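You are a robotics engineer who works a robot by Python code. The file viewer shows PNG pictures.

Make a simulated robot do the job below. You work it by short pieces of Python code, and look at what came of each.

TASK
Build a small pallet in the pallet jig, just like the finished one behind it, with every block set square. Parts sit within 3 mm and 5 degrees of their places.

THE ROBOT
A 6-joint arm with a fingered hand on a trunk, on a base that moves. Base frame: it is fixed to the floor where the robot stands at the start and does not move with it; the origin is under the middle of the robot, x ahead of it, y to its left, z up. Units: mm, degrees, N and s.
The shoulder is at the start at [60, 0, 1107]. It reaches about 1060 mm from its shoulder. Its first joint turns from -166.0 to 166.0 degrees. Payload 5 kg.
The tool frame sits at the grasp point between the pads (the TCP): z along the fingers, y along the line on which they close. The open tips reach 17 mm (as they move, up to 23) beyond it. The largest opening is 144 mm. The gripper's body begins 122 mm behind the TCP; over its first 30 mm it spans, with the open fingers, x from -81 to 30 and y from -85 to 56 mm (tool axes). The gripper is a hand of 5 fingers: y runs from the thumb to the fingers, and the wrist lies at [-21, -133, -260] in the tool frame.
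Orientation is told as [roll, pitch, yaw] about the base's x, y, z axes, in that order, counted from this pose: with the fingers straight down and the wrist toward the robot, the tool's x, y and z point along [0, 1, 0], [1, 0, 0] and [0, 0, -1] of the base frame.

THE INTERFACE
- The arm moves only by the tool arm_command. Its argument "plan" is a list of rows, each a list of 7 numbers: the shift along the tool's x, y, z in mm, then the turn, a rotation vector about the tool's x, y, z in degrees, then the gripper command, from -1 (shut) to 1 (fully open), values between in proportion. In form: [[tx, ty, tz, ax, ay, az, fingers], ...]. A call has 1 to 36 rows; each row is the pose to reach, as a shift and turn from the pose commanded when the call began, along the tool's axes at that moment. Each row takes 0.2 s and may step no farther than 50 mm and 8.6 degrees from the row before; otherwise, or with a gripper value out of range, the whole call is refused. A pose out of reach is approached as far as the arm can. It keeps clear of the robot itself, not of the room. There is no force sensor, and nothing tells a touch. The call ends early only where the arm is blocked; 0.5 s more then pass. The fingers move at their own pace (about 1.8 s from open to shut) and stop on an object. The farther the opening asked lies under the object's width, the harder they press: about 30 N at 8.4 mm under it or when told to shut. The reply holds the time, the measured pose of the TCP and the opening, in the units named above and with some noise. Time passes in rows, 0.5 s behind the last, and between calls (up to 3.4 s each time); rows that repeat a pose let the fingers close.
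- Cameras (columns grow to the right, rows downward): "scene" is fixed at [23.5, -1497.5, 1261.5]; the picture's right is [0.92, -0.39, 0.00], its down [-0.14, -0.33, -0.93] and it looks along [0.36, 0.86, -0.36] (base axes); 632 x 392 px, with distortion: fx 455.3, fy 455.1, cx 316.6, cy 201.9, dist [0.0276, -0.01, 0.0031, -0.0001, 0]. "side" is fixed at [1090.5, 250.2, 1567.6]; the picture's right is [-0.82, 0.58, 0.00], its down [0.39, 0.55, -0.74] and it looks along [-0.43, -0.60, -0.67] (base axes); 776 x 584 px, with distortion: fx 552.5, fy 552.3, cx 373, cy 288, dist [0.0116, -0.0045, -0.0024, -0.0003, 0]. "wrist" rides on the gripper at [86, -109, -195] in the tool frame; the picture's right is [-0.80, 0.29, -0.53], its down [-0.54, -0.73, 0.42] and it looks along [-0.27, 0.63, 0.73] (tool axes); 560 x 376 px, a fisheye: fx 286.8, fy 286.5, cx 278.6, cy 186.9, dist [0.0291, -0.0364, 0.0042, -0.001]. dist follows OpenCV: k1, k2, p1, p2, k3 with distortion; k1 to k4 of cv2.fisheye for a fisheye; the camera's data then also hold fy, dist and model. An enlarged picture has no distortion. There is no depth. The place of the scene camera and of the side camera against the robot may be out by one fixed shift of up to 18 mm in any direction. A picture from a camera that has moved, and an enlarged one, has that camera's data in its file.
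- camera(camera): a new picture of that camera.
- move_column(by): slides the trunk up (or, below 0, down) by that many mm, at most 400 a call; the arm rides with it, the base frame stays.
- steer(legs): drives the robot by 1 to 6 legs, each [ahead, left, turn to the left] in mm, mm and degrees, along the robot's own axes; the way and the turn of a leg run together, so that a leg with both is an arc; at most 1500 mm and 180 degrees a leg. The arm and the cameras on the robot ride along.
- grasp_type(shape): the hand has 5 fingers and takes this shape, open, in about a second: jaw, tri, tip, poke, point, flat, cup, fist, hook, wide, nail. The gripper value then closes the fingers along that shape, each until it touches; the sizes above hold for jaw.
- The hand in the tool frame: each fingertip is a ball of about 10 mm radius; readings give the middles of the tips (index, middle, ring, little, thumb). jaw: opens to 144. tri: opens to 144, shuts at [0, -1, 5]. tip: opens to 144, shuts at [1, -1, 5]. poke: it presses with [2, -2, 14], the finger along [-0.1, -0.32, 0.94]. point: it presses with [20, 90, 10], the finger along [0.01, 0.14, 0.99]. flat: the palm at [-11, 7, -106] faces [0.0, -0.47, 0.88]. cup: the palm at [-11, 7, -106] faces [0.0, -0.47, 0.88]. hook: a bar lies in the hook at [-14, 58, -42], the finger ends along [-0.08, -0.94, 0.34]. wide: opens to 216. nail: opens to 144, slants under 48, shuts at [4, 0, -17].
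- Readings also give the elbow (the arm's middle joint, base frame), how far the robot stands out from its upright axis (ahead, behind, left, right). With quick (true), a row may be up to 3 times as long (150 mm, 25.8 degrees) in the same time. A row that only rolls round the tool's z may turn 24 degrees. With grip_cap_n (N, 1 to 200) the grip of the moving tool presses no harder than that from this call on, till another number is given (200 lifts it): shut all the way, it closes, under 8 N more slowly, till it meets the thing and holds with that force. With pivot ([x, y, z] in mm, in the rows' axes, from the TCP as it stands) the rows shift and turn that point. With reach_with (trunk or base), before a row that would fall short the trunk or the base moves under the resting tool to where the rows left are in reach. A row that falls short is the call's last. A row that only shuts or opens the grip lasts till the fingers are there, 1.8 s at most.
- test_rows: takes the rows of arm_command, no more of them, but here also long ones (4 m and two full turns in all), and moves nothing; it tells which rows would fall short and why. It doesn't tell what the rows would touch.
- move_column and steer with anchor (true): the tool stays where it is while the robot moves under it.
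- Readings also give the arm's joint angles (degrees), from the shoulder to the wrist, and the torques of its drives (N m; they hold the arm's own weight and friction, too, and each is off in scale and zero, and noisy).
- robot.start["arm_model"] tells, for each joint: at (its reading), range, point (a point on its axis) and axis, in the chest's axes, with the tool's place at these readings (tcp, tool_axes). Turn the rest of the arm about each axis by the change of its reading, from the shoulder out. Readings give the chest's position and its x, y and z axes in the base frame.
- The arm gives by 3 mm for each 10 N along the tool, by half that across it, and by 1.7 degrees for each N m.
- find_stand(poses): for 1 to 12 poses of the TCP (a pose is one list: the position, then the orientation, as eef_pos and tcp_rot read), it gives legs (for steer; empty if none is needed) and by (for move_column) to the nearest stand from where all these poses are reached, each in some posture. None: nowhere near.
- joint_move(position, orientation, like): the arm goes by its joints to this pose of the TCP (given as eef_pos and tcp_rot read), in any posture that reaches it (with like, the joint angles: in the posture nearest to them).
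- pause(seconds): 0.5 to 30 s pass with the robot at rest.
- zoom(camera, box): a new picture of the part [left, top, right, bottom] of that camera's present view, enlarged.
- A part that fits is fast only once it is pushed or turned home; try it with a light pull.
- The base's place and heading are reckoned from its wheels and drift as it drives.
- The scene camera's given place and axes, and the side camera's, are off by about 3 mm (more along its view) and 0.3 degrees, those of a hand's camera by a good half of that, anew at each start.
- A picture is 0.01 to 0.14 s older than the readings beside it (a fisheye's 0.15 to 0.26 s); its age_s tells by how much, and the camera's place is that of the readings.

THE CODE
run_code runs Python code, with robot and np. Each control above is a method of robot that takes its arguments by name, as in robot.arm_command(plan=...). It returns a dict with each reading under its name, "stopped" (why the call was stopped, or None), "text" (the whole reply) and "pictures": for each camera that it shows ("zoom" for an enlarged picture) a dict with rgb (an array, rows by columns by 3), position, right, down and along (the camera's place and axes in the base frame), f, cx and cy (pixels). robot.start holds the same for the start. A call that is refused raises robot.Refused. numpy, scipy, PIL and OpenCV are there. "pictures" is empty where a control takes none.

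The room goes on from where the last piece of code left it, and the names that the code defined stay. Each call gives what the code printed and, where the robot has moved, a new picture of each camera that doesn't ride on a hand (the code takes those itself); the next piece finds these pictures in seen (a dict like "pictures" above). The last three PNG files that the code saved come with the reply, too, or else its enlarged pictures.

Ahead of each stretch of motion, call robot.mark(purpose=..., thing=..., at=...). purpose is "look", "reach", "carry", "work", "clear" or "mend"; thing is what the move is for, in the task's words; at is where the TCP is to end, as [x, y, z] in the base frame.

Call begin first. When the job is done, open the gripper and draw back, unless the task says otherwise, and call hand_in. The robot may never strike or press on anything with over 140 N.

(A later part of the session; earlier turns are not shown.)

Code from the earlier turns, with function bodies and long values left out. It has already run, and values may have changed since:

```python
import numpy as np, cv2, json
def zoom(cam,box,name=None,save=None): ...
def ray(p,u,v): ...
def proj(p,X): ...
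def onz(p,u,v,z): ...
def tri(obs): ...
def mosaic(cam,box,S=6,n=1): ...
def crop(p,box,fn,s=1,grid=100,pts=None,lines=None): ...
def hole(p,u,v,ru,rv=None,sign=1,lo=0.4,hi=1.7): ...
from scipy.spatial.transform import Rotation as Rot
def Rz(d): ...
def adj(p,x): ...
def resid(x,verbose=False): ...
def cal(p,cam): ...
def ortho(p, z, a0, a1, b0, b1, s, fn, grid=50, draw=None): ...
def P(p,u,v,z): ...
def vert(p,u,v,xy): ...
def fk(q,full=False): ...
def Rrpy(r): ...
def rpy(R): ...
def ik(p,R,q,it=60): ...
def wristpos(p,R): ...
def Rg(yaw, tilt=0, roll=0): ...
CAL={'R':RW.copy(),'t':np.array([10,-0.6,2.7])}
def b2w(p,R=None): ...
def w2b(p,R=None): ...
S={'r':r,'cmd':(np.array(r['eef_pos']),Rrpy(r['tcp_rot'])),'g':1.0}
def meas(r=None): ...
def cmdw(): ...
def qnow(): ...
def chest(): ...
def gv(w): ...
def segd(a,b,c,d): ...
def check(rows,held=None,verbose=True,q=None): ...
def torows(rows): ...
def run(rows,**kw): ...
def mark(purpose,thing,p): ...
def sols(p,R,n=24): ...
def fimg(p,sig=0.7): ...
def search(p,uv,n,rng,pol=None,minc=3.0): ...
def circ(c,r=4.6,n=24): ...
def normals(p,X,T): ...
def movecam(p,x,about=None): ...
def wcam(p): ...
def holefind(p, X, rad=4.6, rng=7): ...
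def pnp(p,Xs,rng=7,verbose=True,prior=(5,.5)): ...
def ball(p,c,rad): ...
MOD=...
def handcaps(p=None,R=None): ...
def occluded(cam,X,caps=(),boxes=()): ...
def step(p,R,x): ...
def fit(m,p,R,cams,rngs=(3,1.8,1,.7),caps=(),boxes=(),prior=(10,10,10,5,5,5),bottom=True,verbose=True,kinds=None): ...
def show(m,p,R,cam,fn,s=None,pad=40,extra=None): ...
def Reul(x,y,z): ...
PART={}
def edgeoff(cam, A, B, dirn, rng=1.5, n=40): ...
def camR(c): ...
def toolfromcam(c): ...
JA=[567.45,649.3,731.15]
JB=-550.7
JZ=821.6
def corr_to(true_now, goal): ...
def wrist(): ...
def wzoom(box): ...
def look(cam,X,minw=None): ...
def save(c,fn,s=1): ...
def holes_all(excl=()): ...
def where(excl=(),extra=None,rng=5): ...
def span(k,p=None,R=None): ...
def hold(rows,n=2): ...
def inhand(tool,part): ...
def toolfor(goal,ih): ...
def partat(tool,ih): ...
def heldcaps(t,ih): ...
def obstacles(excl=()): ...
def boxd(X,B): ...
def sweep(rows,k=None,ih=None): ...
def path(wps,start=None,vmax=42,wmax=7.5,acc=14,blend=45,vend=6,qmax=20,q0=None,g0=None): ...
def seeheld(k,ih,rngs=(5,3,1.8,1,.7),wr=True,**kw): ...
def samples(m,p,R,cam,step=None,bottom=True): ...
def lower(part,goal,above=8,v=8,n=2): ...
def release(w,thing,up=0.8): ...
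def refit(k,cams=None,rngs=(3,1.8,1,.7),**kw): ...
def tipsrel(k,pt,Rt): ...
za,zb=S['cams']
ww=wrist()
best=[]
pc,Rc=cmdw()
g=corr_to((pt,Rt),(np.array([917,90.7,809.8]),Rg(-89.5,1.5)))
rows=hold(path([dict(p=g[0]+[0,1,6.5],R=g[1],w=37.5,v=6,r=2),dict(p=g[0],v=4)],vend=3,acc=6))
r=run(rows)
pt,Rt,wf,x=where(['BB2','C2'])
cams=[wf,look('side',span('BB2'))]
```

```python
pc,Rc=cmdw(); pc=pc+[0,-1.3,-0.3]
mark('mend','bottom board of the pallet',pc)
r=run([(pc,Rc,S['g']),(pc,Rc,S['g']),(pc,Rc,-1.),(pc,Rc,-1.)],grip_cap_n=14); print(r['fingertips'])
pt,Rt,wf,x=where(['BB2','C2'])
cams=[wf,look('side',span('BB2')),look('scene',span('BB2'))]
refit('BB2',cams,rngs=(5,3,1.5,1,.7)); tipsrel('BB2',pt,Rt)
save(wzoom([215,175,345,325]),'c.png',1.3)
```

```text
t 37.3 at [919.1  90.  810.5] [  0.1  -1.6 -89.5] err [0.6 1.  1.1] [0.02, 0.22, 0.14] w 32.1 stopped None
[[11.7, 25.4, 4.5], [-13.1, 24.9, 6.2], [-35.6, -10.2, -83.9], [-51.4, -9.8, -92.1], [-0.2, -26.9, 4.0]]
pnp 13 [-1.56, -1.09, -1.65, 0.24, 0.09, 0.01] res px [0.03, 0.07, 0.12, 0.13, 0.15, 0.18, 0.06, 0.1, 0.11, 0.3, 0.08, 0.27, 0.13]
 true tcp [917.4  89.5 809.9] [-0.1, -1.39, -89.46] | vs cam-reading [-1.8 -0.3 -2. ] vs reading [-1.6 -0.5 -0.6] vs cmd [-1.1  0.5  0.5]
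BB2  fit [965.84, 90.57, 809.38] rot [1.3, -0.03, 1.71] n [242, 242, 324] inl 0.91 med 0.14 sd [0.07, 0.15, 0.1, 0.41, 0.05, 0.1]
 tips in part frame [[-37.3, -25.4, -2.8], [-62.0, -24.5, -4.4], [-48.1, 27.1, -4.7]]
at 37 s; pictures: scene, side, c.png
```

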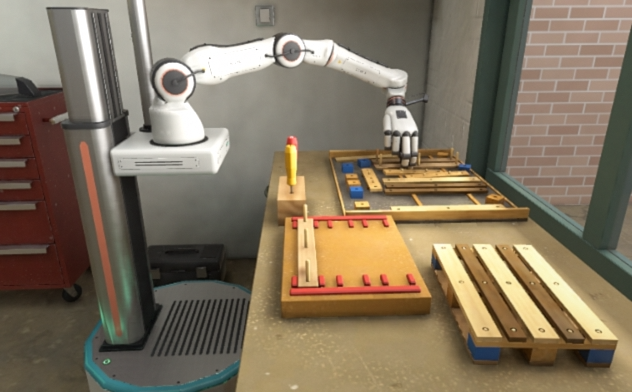

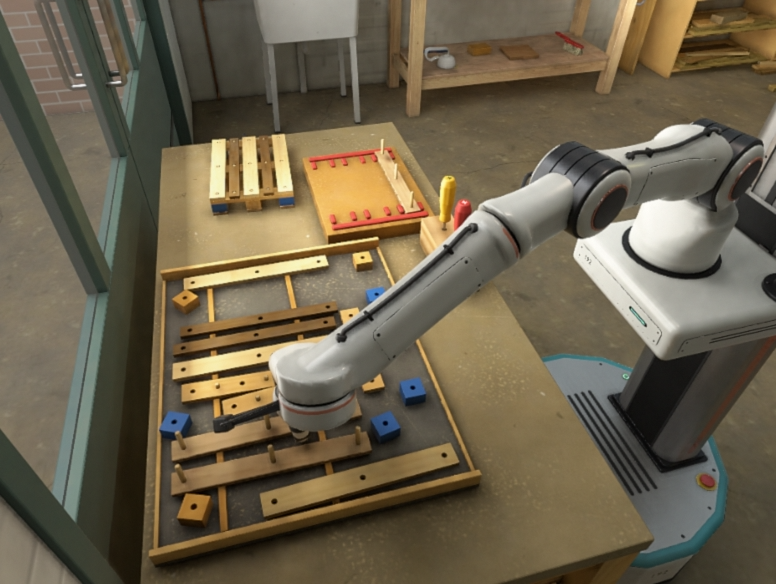

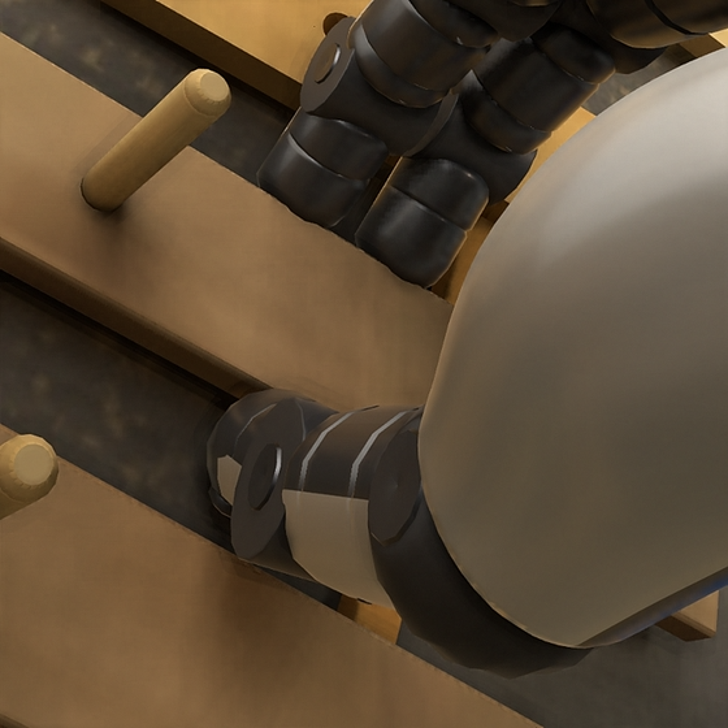

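```python
IH=inhand(meas(),PART['BB2'][1:]); IH0=IH
pc,Rc=cmdw(); rows=hold(path([dict(p=pc+[0,0,25],v=14)]),1)
mark('carry','bottom board of the pallet',rows[-1][0]); r=run(rows); print(r['fingertips'])
pb,Rb=seeheld('BB2',IH,rngs=(8,6,4,2.5,1.5,1,.7))
IH=inhand(meas(),(pb,Rb)); print(IH0[0],IH[0]); save(wzoom([215,175,345,325]),'c.png',1.3)
```

```text
t 38.4 at [918.9  90.3 834.5] [  0.   -1.4 -89.5] err [0.5 1.3 0.1] [0.22, 0.32, 0.14] w 31.9 stopped None
[[11.7, 25.4, 4.5], [-13.1, 24.9, 6.2], [-36.3, -7.6, -92.6], [-53.1, -7.0, -99.8], [-0.2, -26.9, 4.0]]
 expect [965.7  90.8 833.3] [1.5, 0.07, 1.71]
  fit [966.75, 89.98, 833.81] rot [1.06, 0.72, 1.26] n [260, 346] inl 0.95 med 0.13 sd [0.07, 0.18, 0.1, 0.47, 0.05, 0.09]
[46.8 -0.2  1.2] [47.8  0.7  0.7]
at 38 s; pictures: scene, side, a.png, b.png, c.png
```

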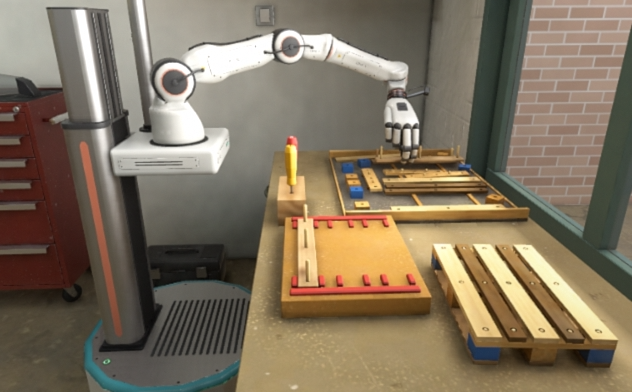

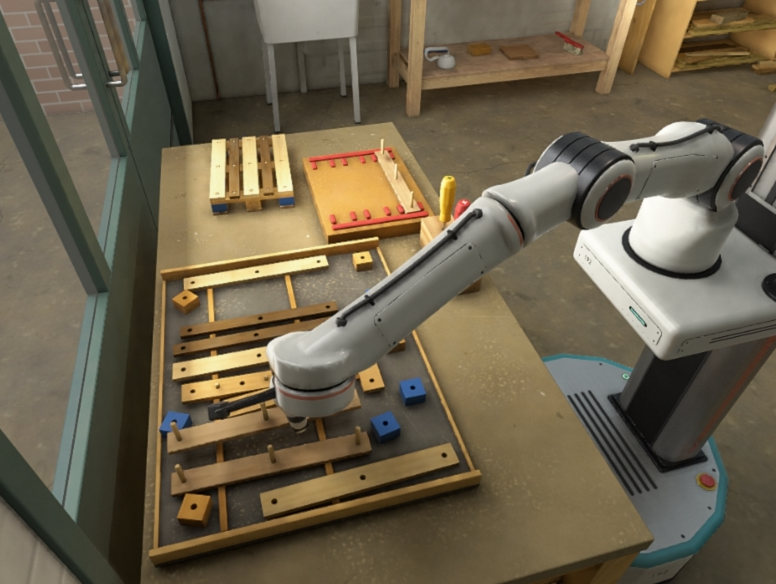

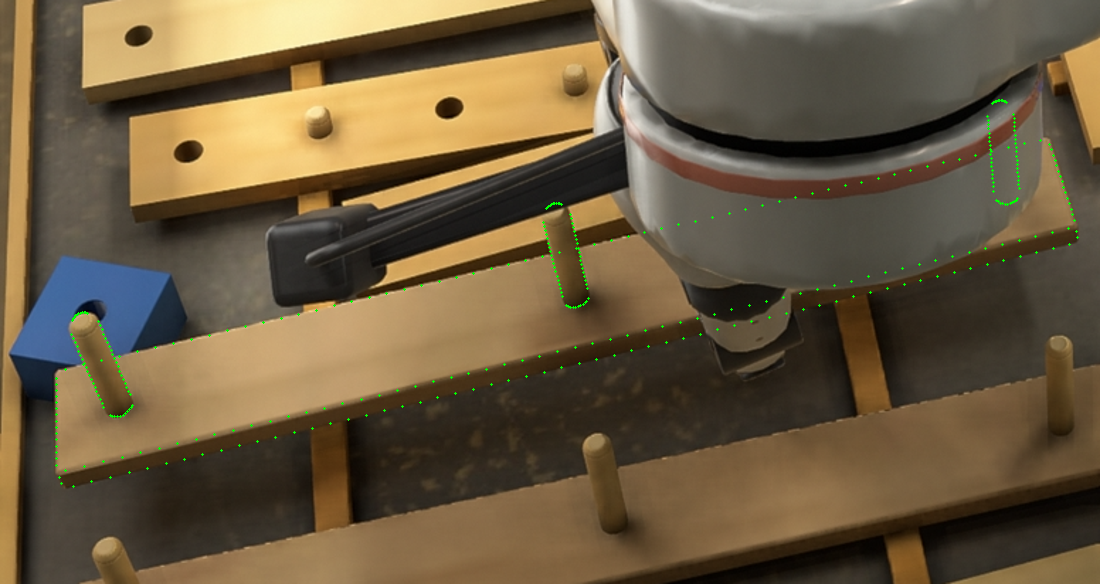

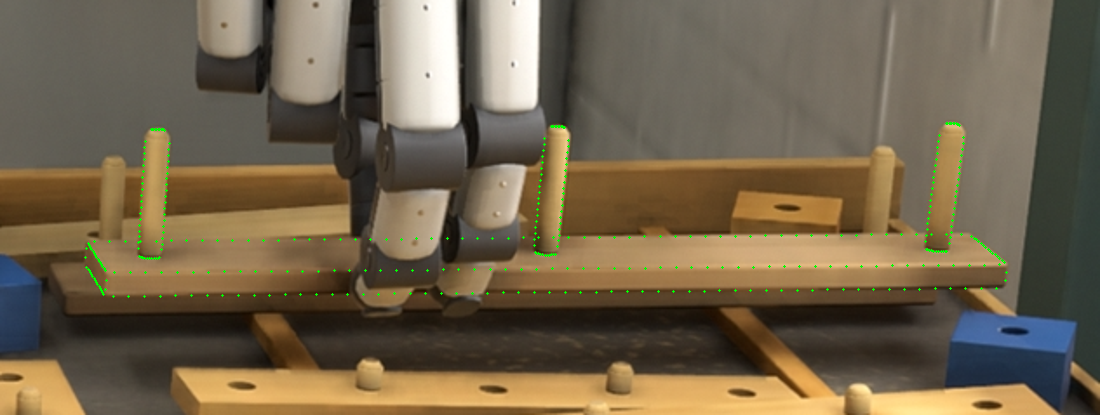

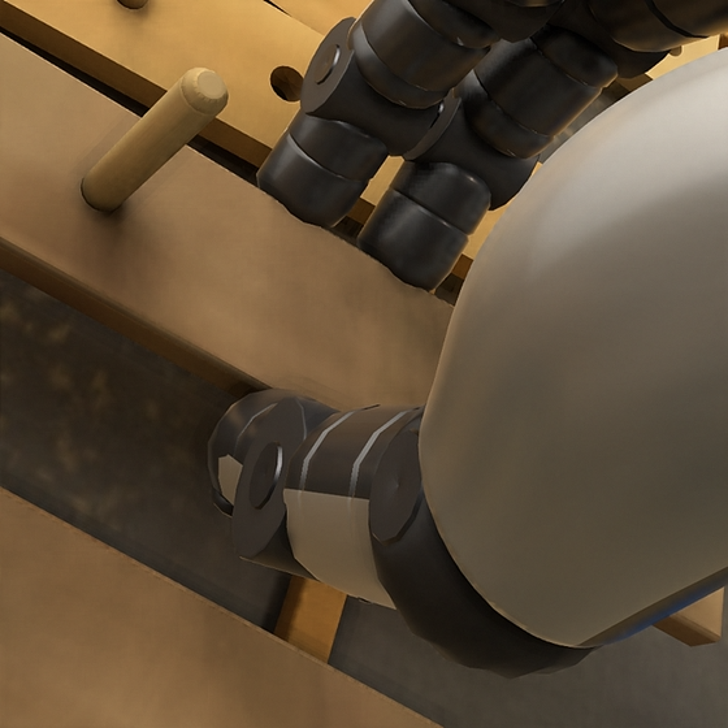

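```python
def eul(R): return Rot.from_matrix(R).as_euler('xyz',degrees=True)
e=eul(Rb); IH=inhand(meas(),(pb,Reul(e[0]-.6,e[1],e[2])))
tg=toolfor((np.array([JA[1],JB,JZ+9+18]),Rz(90)),IH); print(tg[0],rpy(tg[1]))
pc,Rc=cmdw()
rows=hold(path([dict(p=pc+[0,0,65],v=25,r=35),dict(p=(880,-150,915),R=Rg(-78),r=100),dict(p=(790,-500,915),R=Rg(-25),r=100),dict(p=tg[0]+[8,0,50],R=tg[1],r=35),dict(p=tg[0],v=20)],vmax=42))
o=check(rows,heldcaps('BB',IH)); sweep(rows,'BB2',IH)
assert o[:,6].max()<1 and o[:,7].max()<25 and len(rows)<=36
mark('carry','bottom board of the pallet',tg[0]); r=run(rows); print(r['fingertips'])
pb,Rb=seeheld('BB2',IH,rngs=(6,4,2.5,1.5,1,.7))
```

```text
[ 647.9 -598.5  848.7] [ 0.7 -1.8 -0.8]
rows 28 qmin [ -19.3   32.8   42.5  -69.4   21.7 -106.6] qmax [ 63.1  67.3  93.1  32.4 105.2  85.3] 
  qend [  63.1   53.6   68.2   32.4   57.6 -106.6] min|q5| 21.7 ikerr 0.0 maxdq 19.4 reach 741.0 clear 86 (25, 8)
sweep 28|C2|20.7|B4 46|BB3d|39.2|BB3d 62|BB3d|56.3|BB3d 69|C2d|74.4|B4 73|C2d|76.2|C1d 80|C2d|78.4|C1d 85|D2|82.5|C1d 87|D1|90.9|C3d 89|D1|92.4|D2 91|D1|93.4|D1 92|W1|86.3|wallR 76|wallR|80.1|wallR 73|wallR|79.2|wallR 75|wallR|78.6|wallR 82|wallR|78.1|wallR 80|jig|77.8|wallR 79|jig|77.3|wallR 78|jig|76.5|wallR 76|jig|75.0|wallR 72|jig|73.6|wallR 69|jig|74.3|jig 65|jig|71.0|jig 56|jig|62.0|jig 40|jig|46.4|jig 22|jig|27.9|jig 12|jig|18.0|jig 12|jig|18.0|jig 12|jig|18.0|jig
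t 44.9 at [ 647.4 -596.2  849.2] [ 0.7 -1.5 -0.8] err [-0.5  2.3  0.5] [-0.02, 0.35, -0.02] w 31.8 stopped None
[[11.7, 24.6, 6.2], [-11.9, 26.7, 5.0], [-35.3, -5.6, -93.1], [-53.1, -7.0, -99.8], [-0.2, -26.9, 4.0]]
 expect [ 648.8 -548.4  849.1] [0.35, 0.02, 89.98]
  fit [649.58, -548.37, 847.06] rot [0.31, 1.29, 90.44] n [295, 148] inl 0.99 med 0.11 sd [0.11, 0.27, 0.12, 0.07, 0.28, 0.04]
at 45 s; pictures: scene, side, a.png, b.png
```

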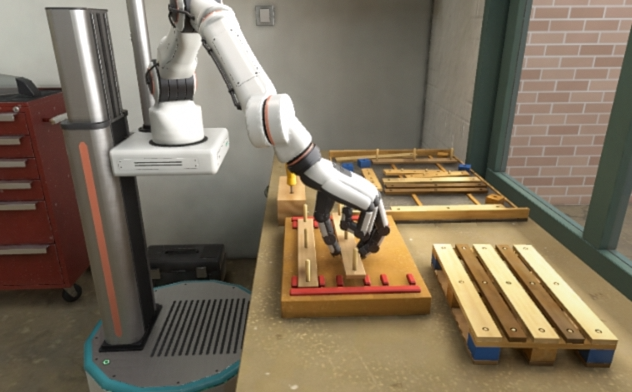

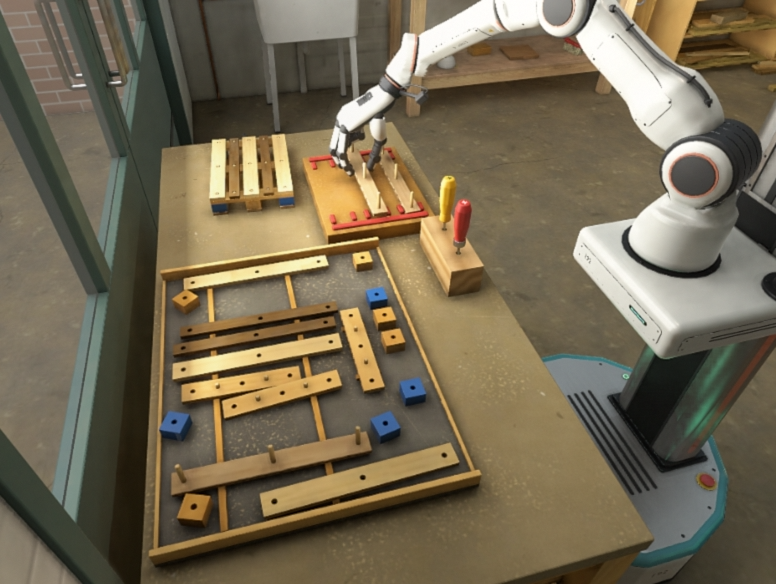

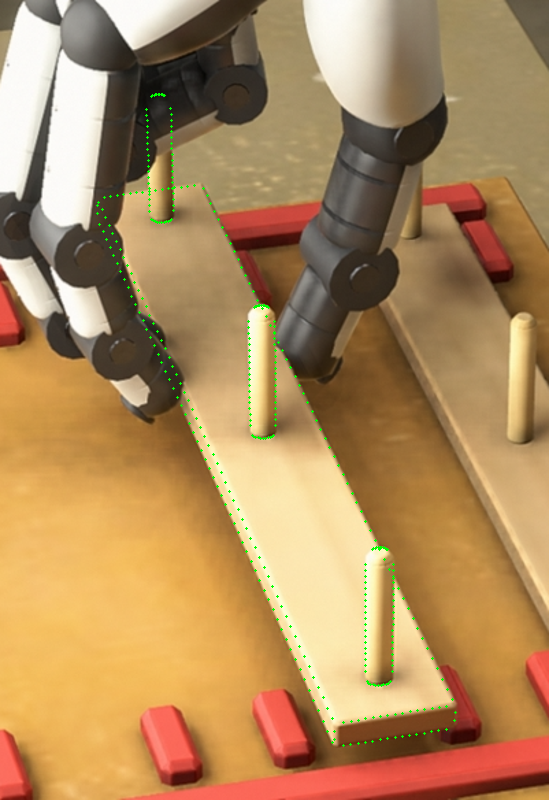

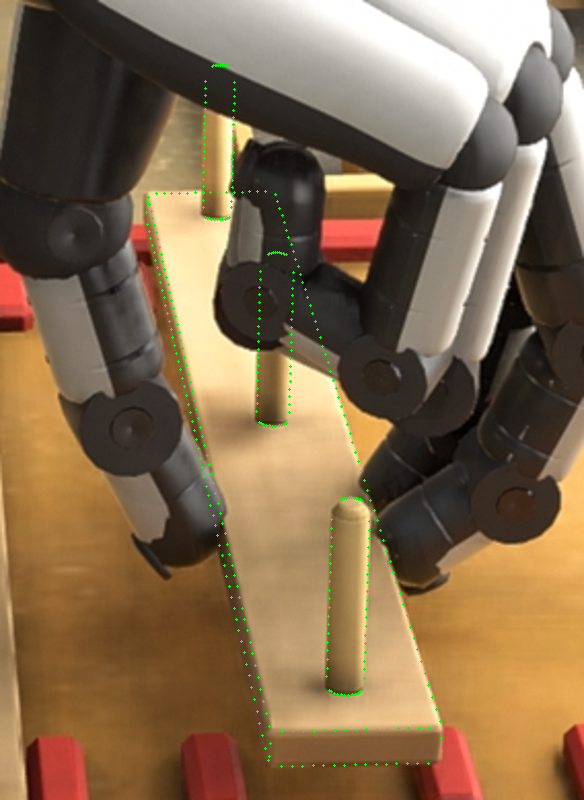

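```python
JZ=821.9
rows,g=lower((pb,Rb),(np.array([JA[1],JB,837.0]),Reul(0,-.2,90)),n=1)
IH=inhand(meas(),(pb,Rb)); print(len(rows))
mark('carry','bottom board of the pallet',g[0]); r=run(rows); print(r['fingertips'])
pb,Rb=seeheld('BB2',IH,rngs=(2.5,1.5,1,.7))
```

```text
3
t 45.6 at [ 648.2 -599.7  838.6] [ 2.3 -2.  -0.9] err [0.9 1.1 1.3] [0.08, 0.12, 0.37] w 31.8 stopped None
[[11.7, 24.6, 6.2], [-11.9, 26.7, 5.0], [-35.3, -5.6, -93.1], [-53.1, -7.0, -99.8], [-0.2, -26.9, 4.0]]
 expect [ 650.4 -551.9  837.8] [-0.23, -0.3, 90.38]
  fit [648.78, -551.79, 837.91] rot [-0.46, -0.08, 90.34] n [292, 147] inl 0.94 med 0.10 sd [0.11, 0.31, 0.14, 0.08, 0.28, 0.04]
at 46 s; pictures: scene, side, a.png, b.png
```

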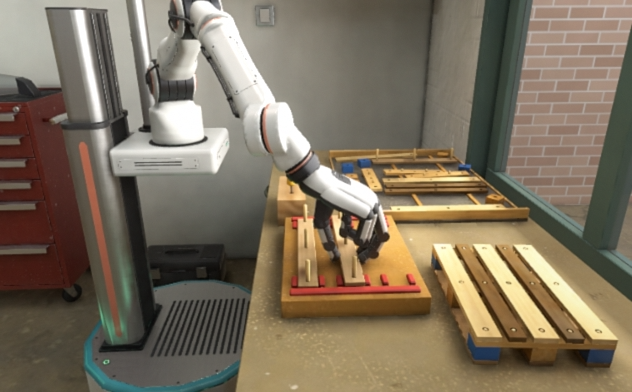

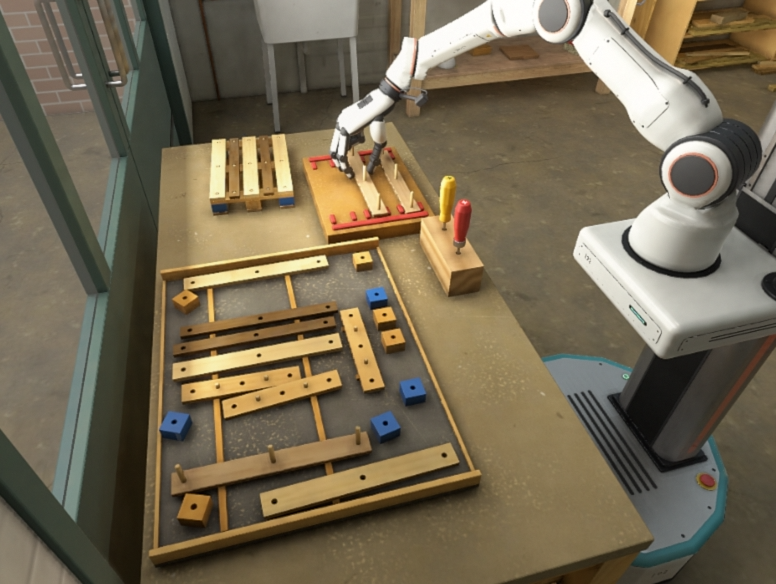

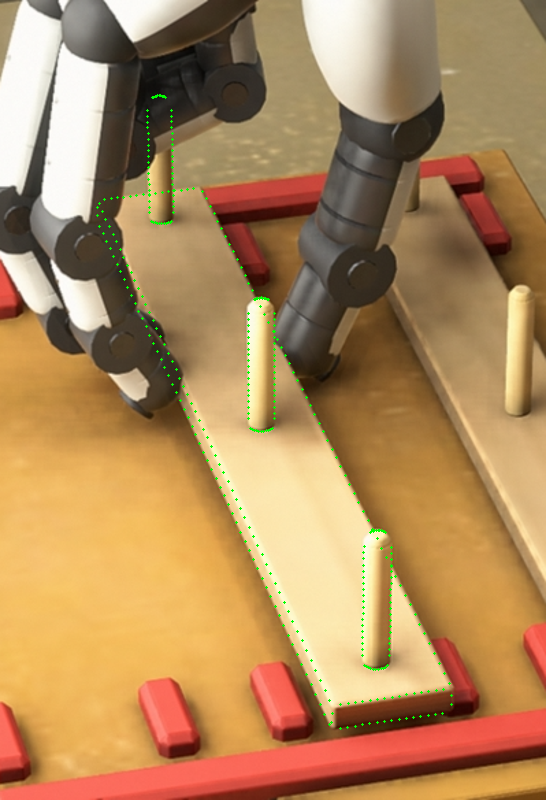

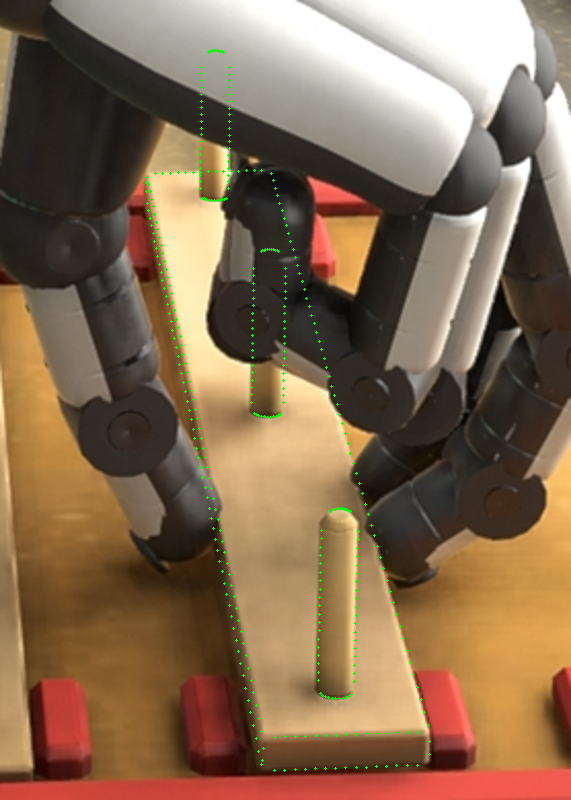

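```python
HIST=[]
_run=run
def run(rows,**kw):
    q0=qnow(); c0=cmdw(); r=_run(rows,**kw); HIST.append(dict(rows=rows,r=r,q0=q0,c0=c0,cal=dict(CAL))); return r
g=corr_to((pb,Rb),(np.array([JA[1],JB-.2,837.3]),Reul(-.3,-.1,90.05)))
mark('carry','bottom board of the pallet',g[0]); run([(g[0],g[1],-1.)]*2)
release(48,'bottom board of the pallet')
PART['BB2']=('BB',np.array([JA[1],JB,JZ+9]),Rz(90))
pc,Rc=cmdw()
tgt=np.array([917,147,833])
rows=hold(path([dict(p=pc+[0,0,85],v=25,r=35),dict(p=(800,-480,925),R=Rg(-28),r=120,w=41),dict(p=(885,-30,925),R=Rg(-85),r=100),dict(p=tgt+[0,0,70],R=Rg(-90.1,1.5),r=35),dict(p=tgt,v=20)],vmax=46))
o=check(rows); sweep(rows)
assert o[:,6].max()<1 and o[:,7].max()<25
print(robot.test_rows(plan=torows(rows))['text'])
```

```text
t 46.0 at [ 648.4 -599.1  838.6] [ 2.3 -1.9 -1.3] err [0.9 0.8 1.9] [0.07, 0.06, 0.26] w 31.2 stopped None
t 47.7 at [ 649.3 -598.5  839. ] [ 2.4 -1.9 -1.5] err [1.8 1.5 2.3] [0.17, 0.06, 0.06] w 50.9 stopped None
rows 29 qmin [ -23.5   30.5   22.5  -76.1   22.4 -105.3] qmax [ 63.3  79.4  95.4  31.7 120.1  85.3] 
  qend [-23.5  79.4  22.5 -73.9 116.5  77.2] min|q5| 22.4 ikerr 0.0 maxdq 19.9 reach 765.0 clear 179 (5, 7)
sweep 10|BB2 32|BB2 40|BB2d 45|BB2d 36|BB2d 55|BB2d 87|jig 89|jig 89|jig 90|jig 89|wallR 85|wallR 83|wallR 91|wallR 102|D1 101|D1 100|D1 99|D2 93|C2d 88|C2d 80|C2d 66|BB3d 55|BB3d 44|BB3d 35|BB3d 21|BB3 11|BB3 11|BB3 11|BB3
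every row is in reach
fingertips at the last pose, as now bent (base frame): [[901.0, -221.0, 827.0], [878.0, -214.0, 826.0], [874.0, -162.0, 910.0], [858.0, -154.0, 921.0], [915.0, -151.0, 826.0]]
at 48 s; pictures: scene, side
```

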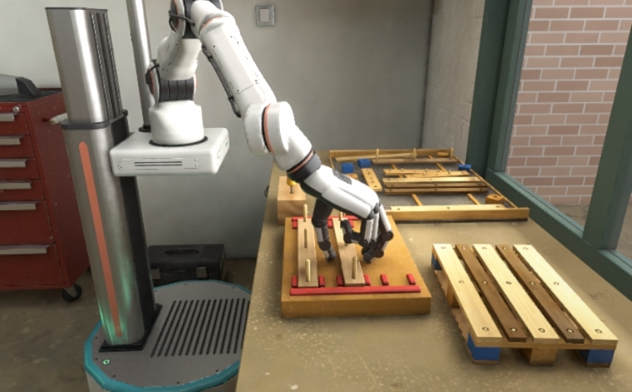

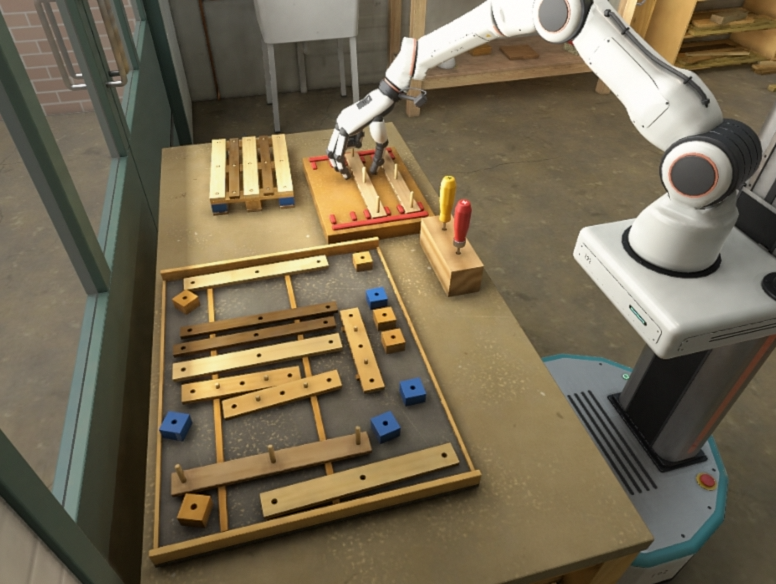

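```python
cams=refit('BB2')
tgt=np.array([919,149,833])
rows=hold(path([dict(p=pc+[0,0,85],v=25,r=35),dict(p=(760,-330,930),R=Rg(25),r=120,w=43),dict(p=tgt+[-10,-15,80],R=Rg(89.9,1.5),r=45),dict(p=tgt,v=20)],vmax=46))
o=check(rows); sweep(rows)
assert o[:,6].max()<1 and o[:,7].max()<25 and abs(PART['BB2'][1][2]-830.9)<.5
print(robot.test_rows(plan=torows(rows))['text'])
mark('reach','bottom board of the pallet',tgt); r=run(rows); print(r['fingertips'],r['joint angles'],r['trunk travel left (down, up)'])
pt,Rt,wf,x=where(['BB3']); save(wf,'c.png',2)
cams=refit('BB2'); show(MOD['BB'],*PART['BB2'][1:],cams[1],'b.png',pad=70)
```

```text
BB2  fit [649.84, -551.57, 833.02] rot [-0.34, 0.76, 89.9] n [327, 172] inl 0.95 med 0.11 sd [0.1, 0.27, 0.13, 0.08, 0.27, 0.04]
rows 28 qmin [  -2.    33.6   40.3   14.    58.9 -126.4] qmax [  63.3   69.8   90.2   31.8   88.9 -102.4] 
  qend [  -2.    69.8   40.3   15.4   86.6 -126.3] min|q5| 58.9 ikerr 0.0 maxdq 8.2 reach 745.0 clear 125 (9, 7)
sweep 8|BB2 28|BB2 37|BB2d 45|BB2d 35|BB2d 45|BB2d 63|BB2d 51|BB2d 64|BB2d 87|wallR 88|wallR 97|wallR 103|D1 100|D1 98|D2 96|W2 96|W2 85|C2d 88|C2d 72|BB3d 60|BB3d 48|BB3d 36|BB3d 30|BB3d 20|BB3 12|BB3 12|BB3 12|BB3
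Traceback (most recent call last):
  File "code46", line 6, in <module>
    assert o[:,6].max()<1 and o[:,7].max()<25 and abs(PART['BB2'][1][2]-830.9)<.5
           ^^^^^^^^^^^^^^^^^^^^^^^^^^^^^^^^^^^^^^^^^^^^^^^^^^^^^^^^^^^^^^^^^^^^^^
AssertionError
at 48 s; pictures: 169_zoom.png, 170_zoom.png
```

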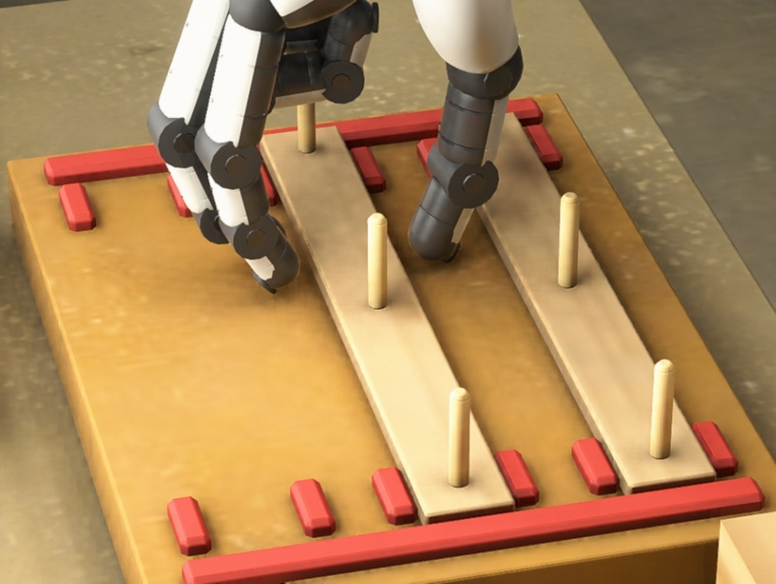

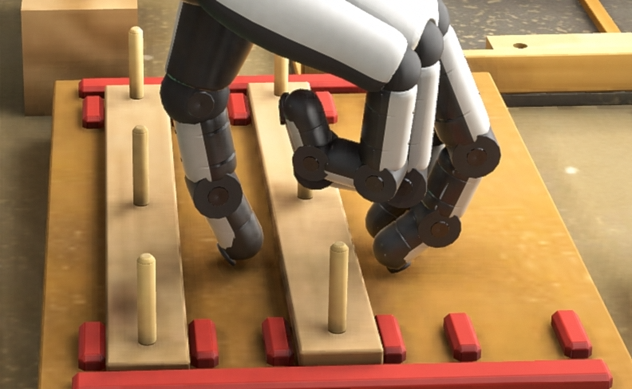

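```python
pc,Rc=cmdw(); p1=pc+[0,0,1.3]; p2=p1+[0,2.0,0]
mark('mend','bottom board of the pallet',p2)
r=run([(p1,Rc,gv(36)),(p1,Rc,gv(28)),(p1+[0,1,0],Rc,gv(28)),(p2,Rc,gv(28)),(p2,Rc,gv(28)),(p2,Rc,gv(46))],grip_cap_n=8)
cams=refit('BB2'); show(MOD['BB'],*PART['BB2'][1:],cams[1],'b.png',pad=70)
```

```text
t 50.8 at [ 648.5 -595.8  838.8] [ 2.4 -2.  -1.6] err [1.  2.2 0.8] [0.16, -0.04, -0.04] w 49.5 stopped None
BB2  fit [649.74, -551.04, 831.02] rot [-0.29, 0.01, 89.79] n [302, 171] inl 0.97 med 0.12 sd [0.1, 0.23, 0.11, 0.07, 0.29, 0.04]
at 51 s; pictures: scene, side, b.png
```

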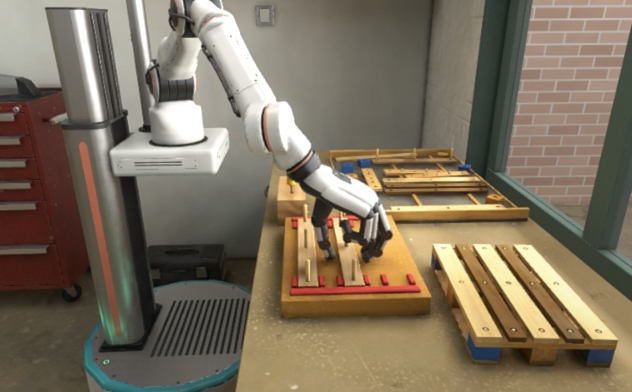

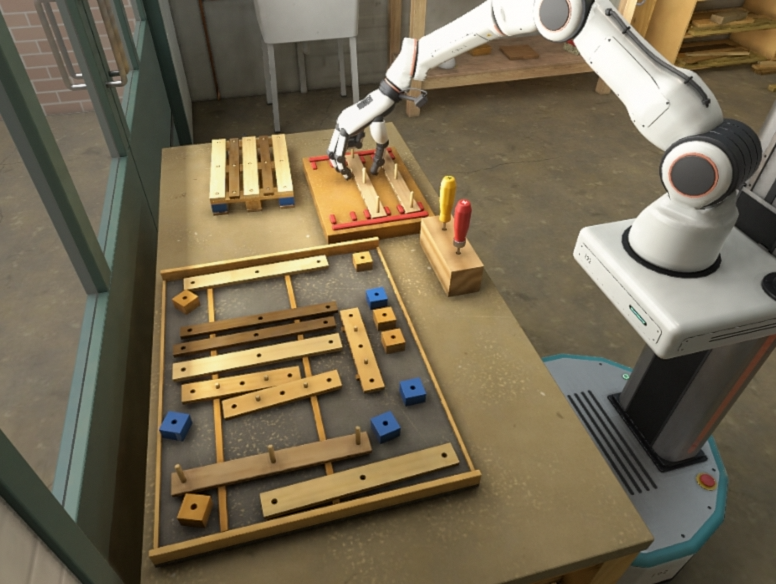

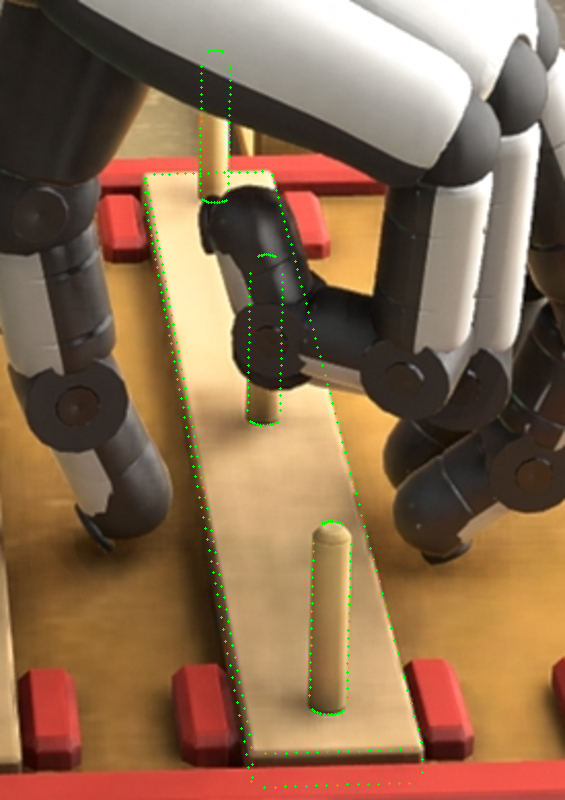

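```python
pc,Rc=cmdw(); tgt=np.array([919,149,833])
rows=hold(path([dict(p=pc+[0,0,85],v=25,r=35),dict(p=(760,-330,930),R=Rg(25),r=120,w=43),dict(p=tgt+[-10,-15,80],R=Rg(89.9,1.5),r=45),dict(p=tgt,v=20)],vmax=46))
o=check(rows); assert o[:,6].max()<1 and o[:,7].max()<25
mark('reach','bottom board of the pallet',tgt); r=run(rows); print(r['fingertips'],r['joint angles'],r['trunk travel left (down, up)'])
pt,Rt,wf,x=where(['BB3']); save(wf,'c.png',2); tipsrel('BB3',pt,Rt)
cams=refit('BB2')
```

```text
rows 28 qmin [  -2.    33.6   40.2   14.    58.7 -126.4] qmax [  63.2   69.9   90.2   31.9   88.9 -102.4] 
  qend [  -2.    69.9   40.2   15.3   86.6 -126.3] min|q5| 58.7 ikerr 0.0 maxdq 8.2 reach 745.0 clear 125 (9, 7)
t 57.4 at [920.  149.6 832.9] [ 0.  -1.6 90. ] err [ 1.   0.6 -0.1] [0.1, -0.0, 0.1] w 43.3 stopped None
[[11.8, 32.7, 4.5], [-12.0, 31.9, 5.8], [-35.2, -10.8, -79.4], [-52.0, -10.1, -87.4], [-0.2, -32.7, 3.9]] [-2.1, 70.0, 0.0, 39.9, 15.2, 86.9, -126.4] [-516.0, 74.0]
pnp 6 [2.1, -0.33, 0.87, -0.28, 0.07, 0.1] res px [0.04, 0.05, 8.23, 0.08, 0.08, 0.15]
 true tcp [919.6 149.9 832.5] [-0.0, -1.22, 90.23] | vs cam-reading [ 1.7 -1.1  0.2] vs reading [-0.3  0.3 -0.5] vs cmd [ 0.6  0.9 -0.5]
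 tips in part frame [[-58.1, 31.5, 19.7], [-34.3, 30.9, 18.3], [-45.7, -33.8, 19.0]]
BB2  fit [649.69, -551.19, 831.09] rot [-0.44, -0.01, 89.84] n [190, 361] inl 0.87 med 0.14 sd [0.1, 0.2, 0.1, 0.06, 0.3, 0.05]
at 57 s; pictures: scene, side, c.png
```

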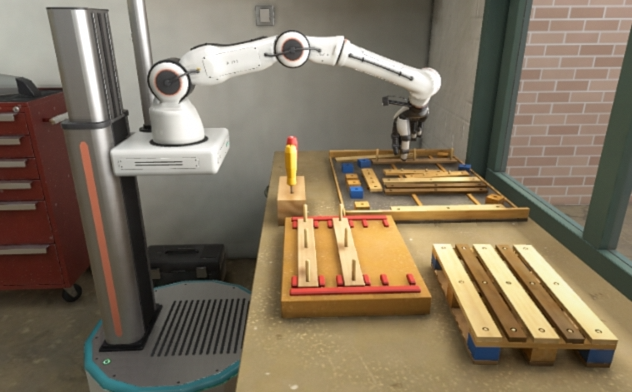

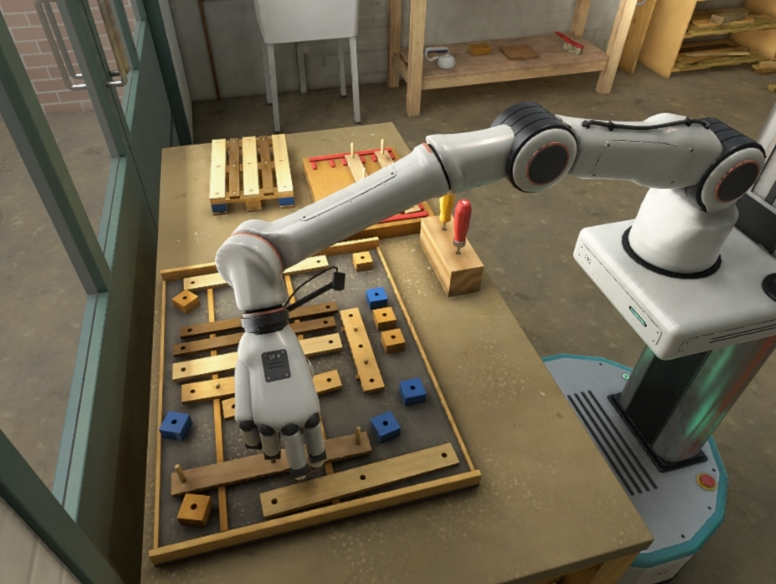

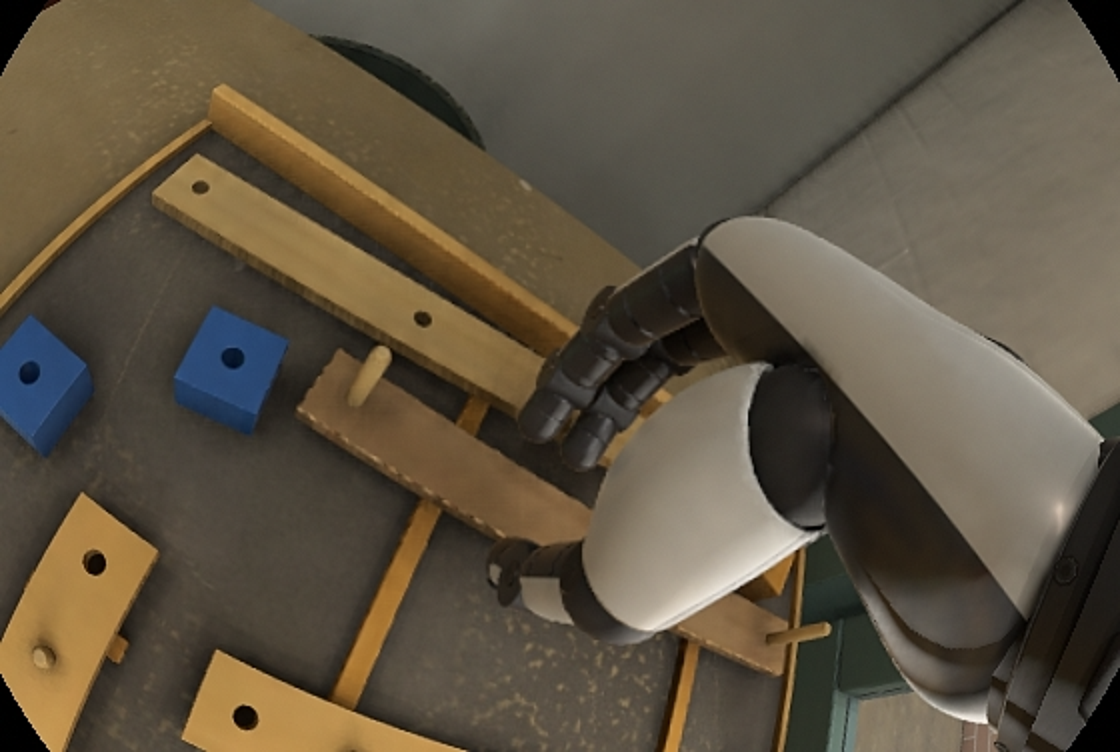

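```python
g=corr_to((pt,Rt),(np.array([920,146.3,810.2]),Rg(90,1.3)))
rows=hold(path([dict(p=g[0]+[0,1.2,8],R=g[1],v=12,r=3),dict(p=g[0],v=5)],vend=3,acc=6))
mark('reach','bottom board of the pallet',g[0]); r=run(rows); print(r['fingertips'])
pt,Rt,wf,x=where(['BB3']); tipsrel('BB3',pt,Rt); save(wzoom([215,175,345,325]),'c.png',1.3)
```

```text
t 58.6 at [919.2 146.8 812.2] [ 0.  -1.6 90. ] err [-0.2  1.5  1.5] [0.02, -0.0, 0.33] w 43.3 stopped None
[[11.8, 32.7, 4.5], [-12.0, 31.9, 5.8], [-35.2, -10.8, -79.4], [-52.0, -10.1, -87.4], [-0.2, -32.7, 3.9]]
pnp 6 [3.13, -2.28, -1.04, 0.38, 0.3, -0.09] res px [0.72, 0.04, 9.28, 0.02, 0.06, 0.06]
 true tcp [919.8 145.6 810.5] [0.34, -1.8, 90.07] | vs cam-reading [ 2.3 -1.2 -0.7] vs reading [ 0.7 -1.2 -1.7] vs cmd [ 0.5  0.3 -0.3]
 tips in part frame [[-57.8, 27.3, -1.9], [-34.0, 26.6, -3.4], [-45.6, -38.1, -3.3]]
at 59 s; pictures: scene, side, c.png
```

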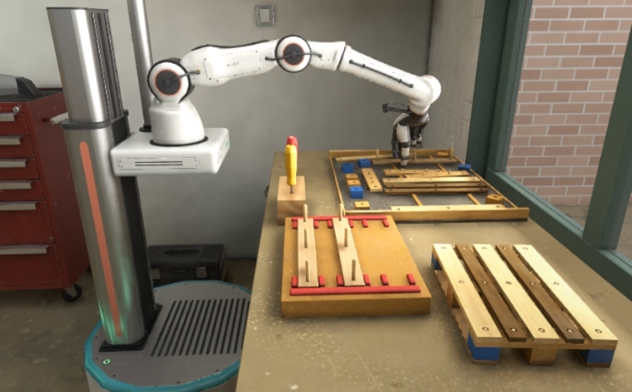

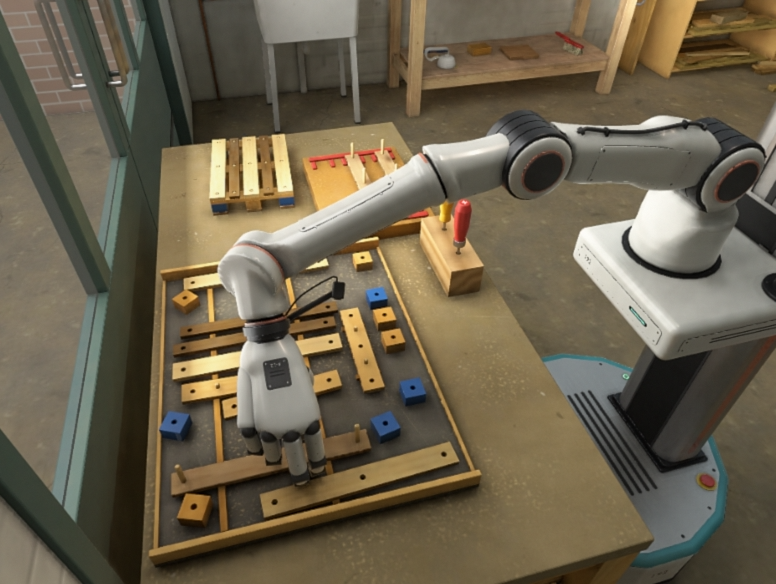

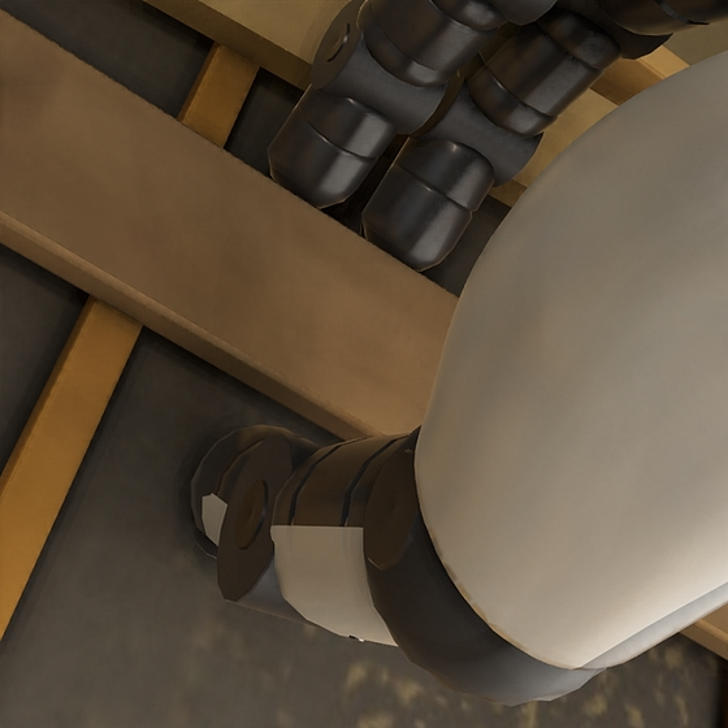

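```python
pc,Rc=cmdw(); pc=pc+[0,0,-0.7]
mark('reach','bottom board of the pallet',pc)
r=run([(pc,Rc,S['g']),(pc,Rc,-1.),(pc,Rc,-1.)],grip_cap_n=15); print(r['fingertips'])
pt,Rt,wf,x=where(['BB3'])
cams=[look('side',span('BB3')),look('scene',span('BB3'))]
PART['BB3']=('BB',PART['BB3'][1]+[0,-5,0],PART['BB3'][2])
refit('BB3',cams,rngs=(5,3,1.5,1,.7)); tipsrel('BB3',pt,Rt)
save(wzoom([215,175,345,325]),'c.png',1.3); show(MOD['BB'],*PART['BB3'][1:],cams[0],'a.png')
```

```text
t 59.9 at [919.4 146.4 811.8] [ 0.  -1.6 90. ] err [0.  1.  1.8] [0.02, -0.0, 0.33] w 30.8 stopped None
[[10.8, 25.4, 4.8], [-12.6, 24.7, 6.1], [-34.8, -10.6, -81.4], [-51.0, -10.9, -91.7], [-0.7, -26.8, 3.7]]
pnp 6 [2.96, -2.38, -0.84, 0.39, 0.28, -0.11] res px [0.58, 0.12, 9.29, 0.02, 0.1, 0.19]
 true tcp [920.  145.2 810.4] [0.28, -1.8, 90.06] | vs cam-reading [ 2.3 -1.3 -0.5] vs reading [ 0.7 -1.2 -1.4] vs cmd [ 0.7 -0.2  0.3]
BB3  fit [966.56, 145.91, 809.12] rot [0.96, -0.05, 1.6] n [254, 379] inl 0.89 med 0.14 sd [0.07, 0.15, 0.09, 0.33, 0.04, 0.06]
 tips in part frame [[-56.7, 26.3, -3.1], [-33.3, 25.0, -4.5], [-46.6, -26.2, -2.8]]
at 60 s; pictures: scene, side, c.png, a.png
```

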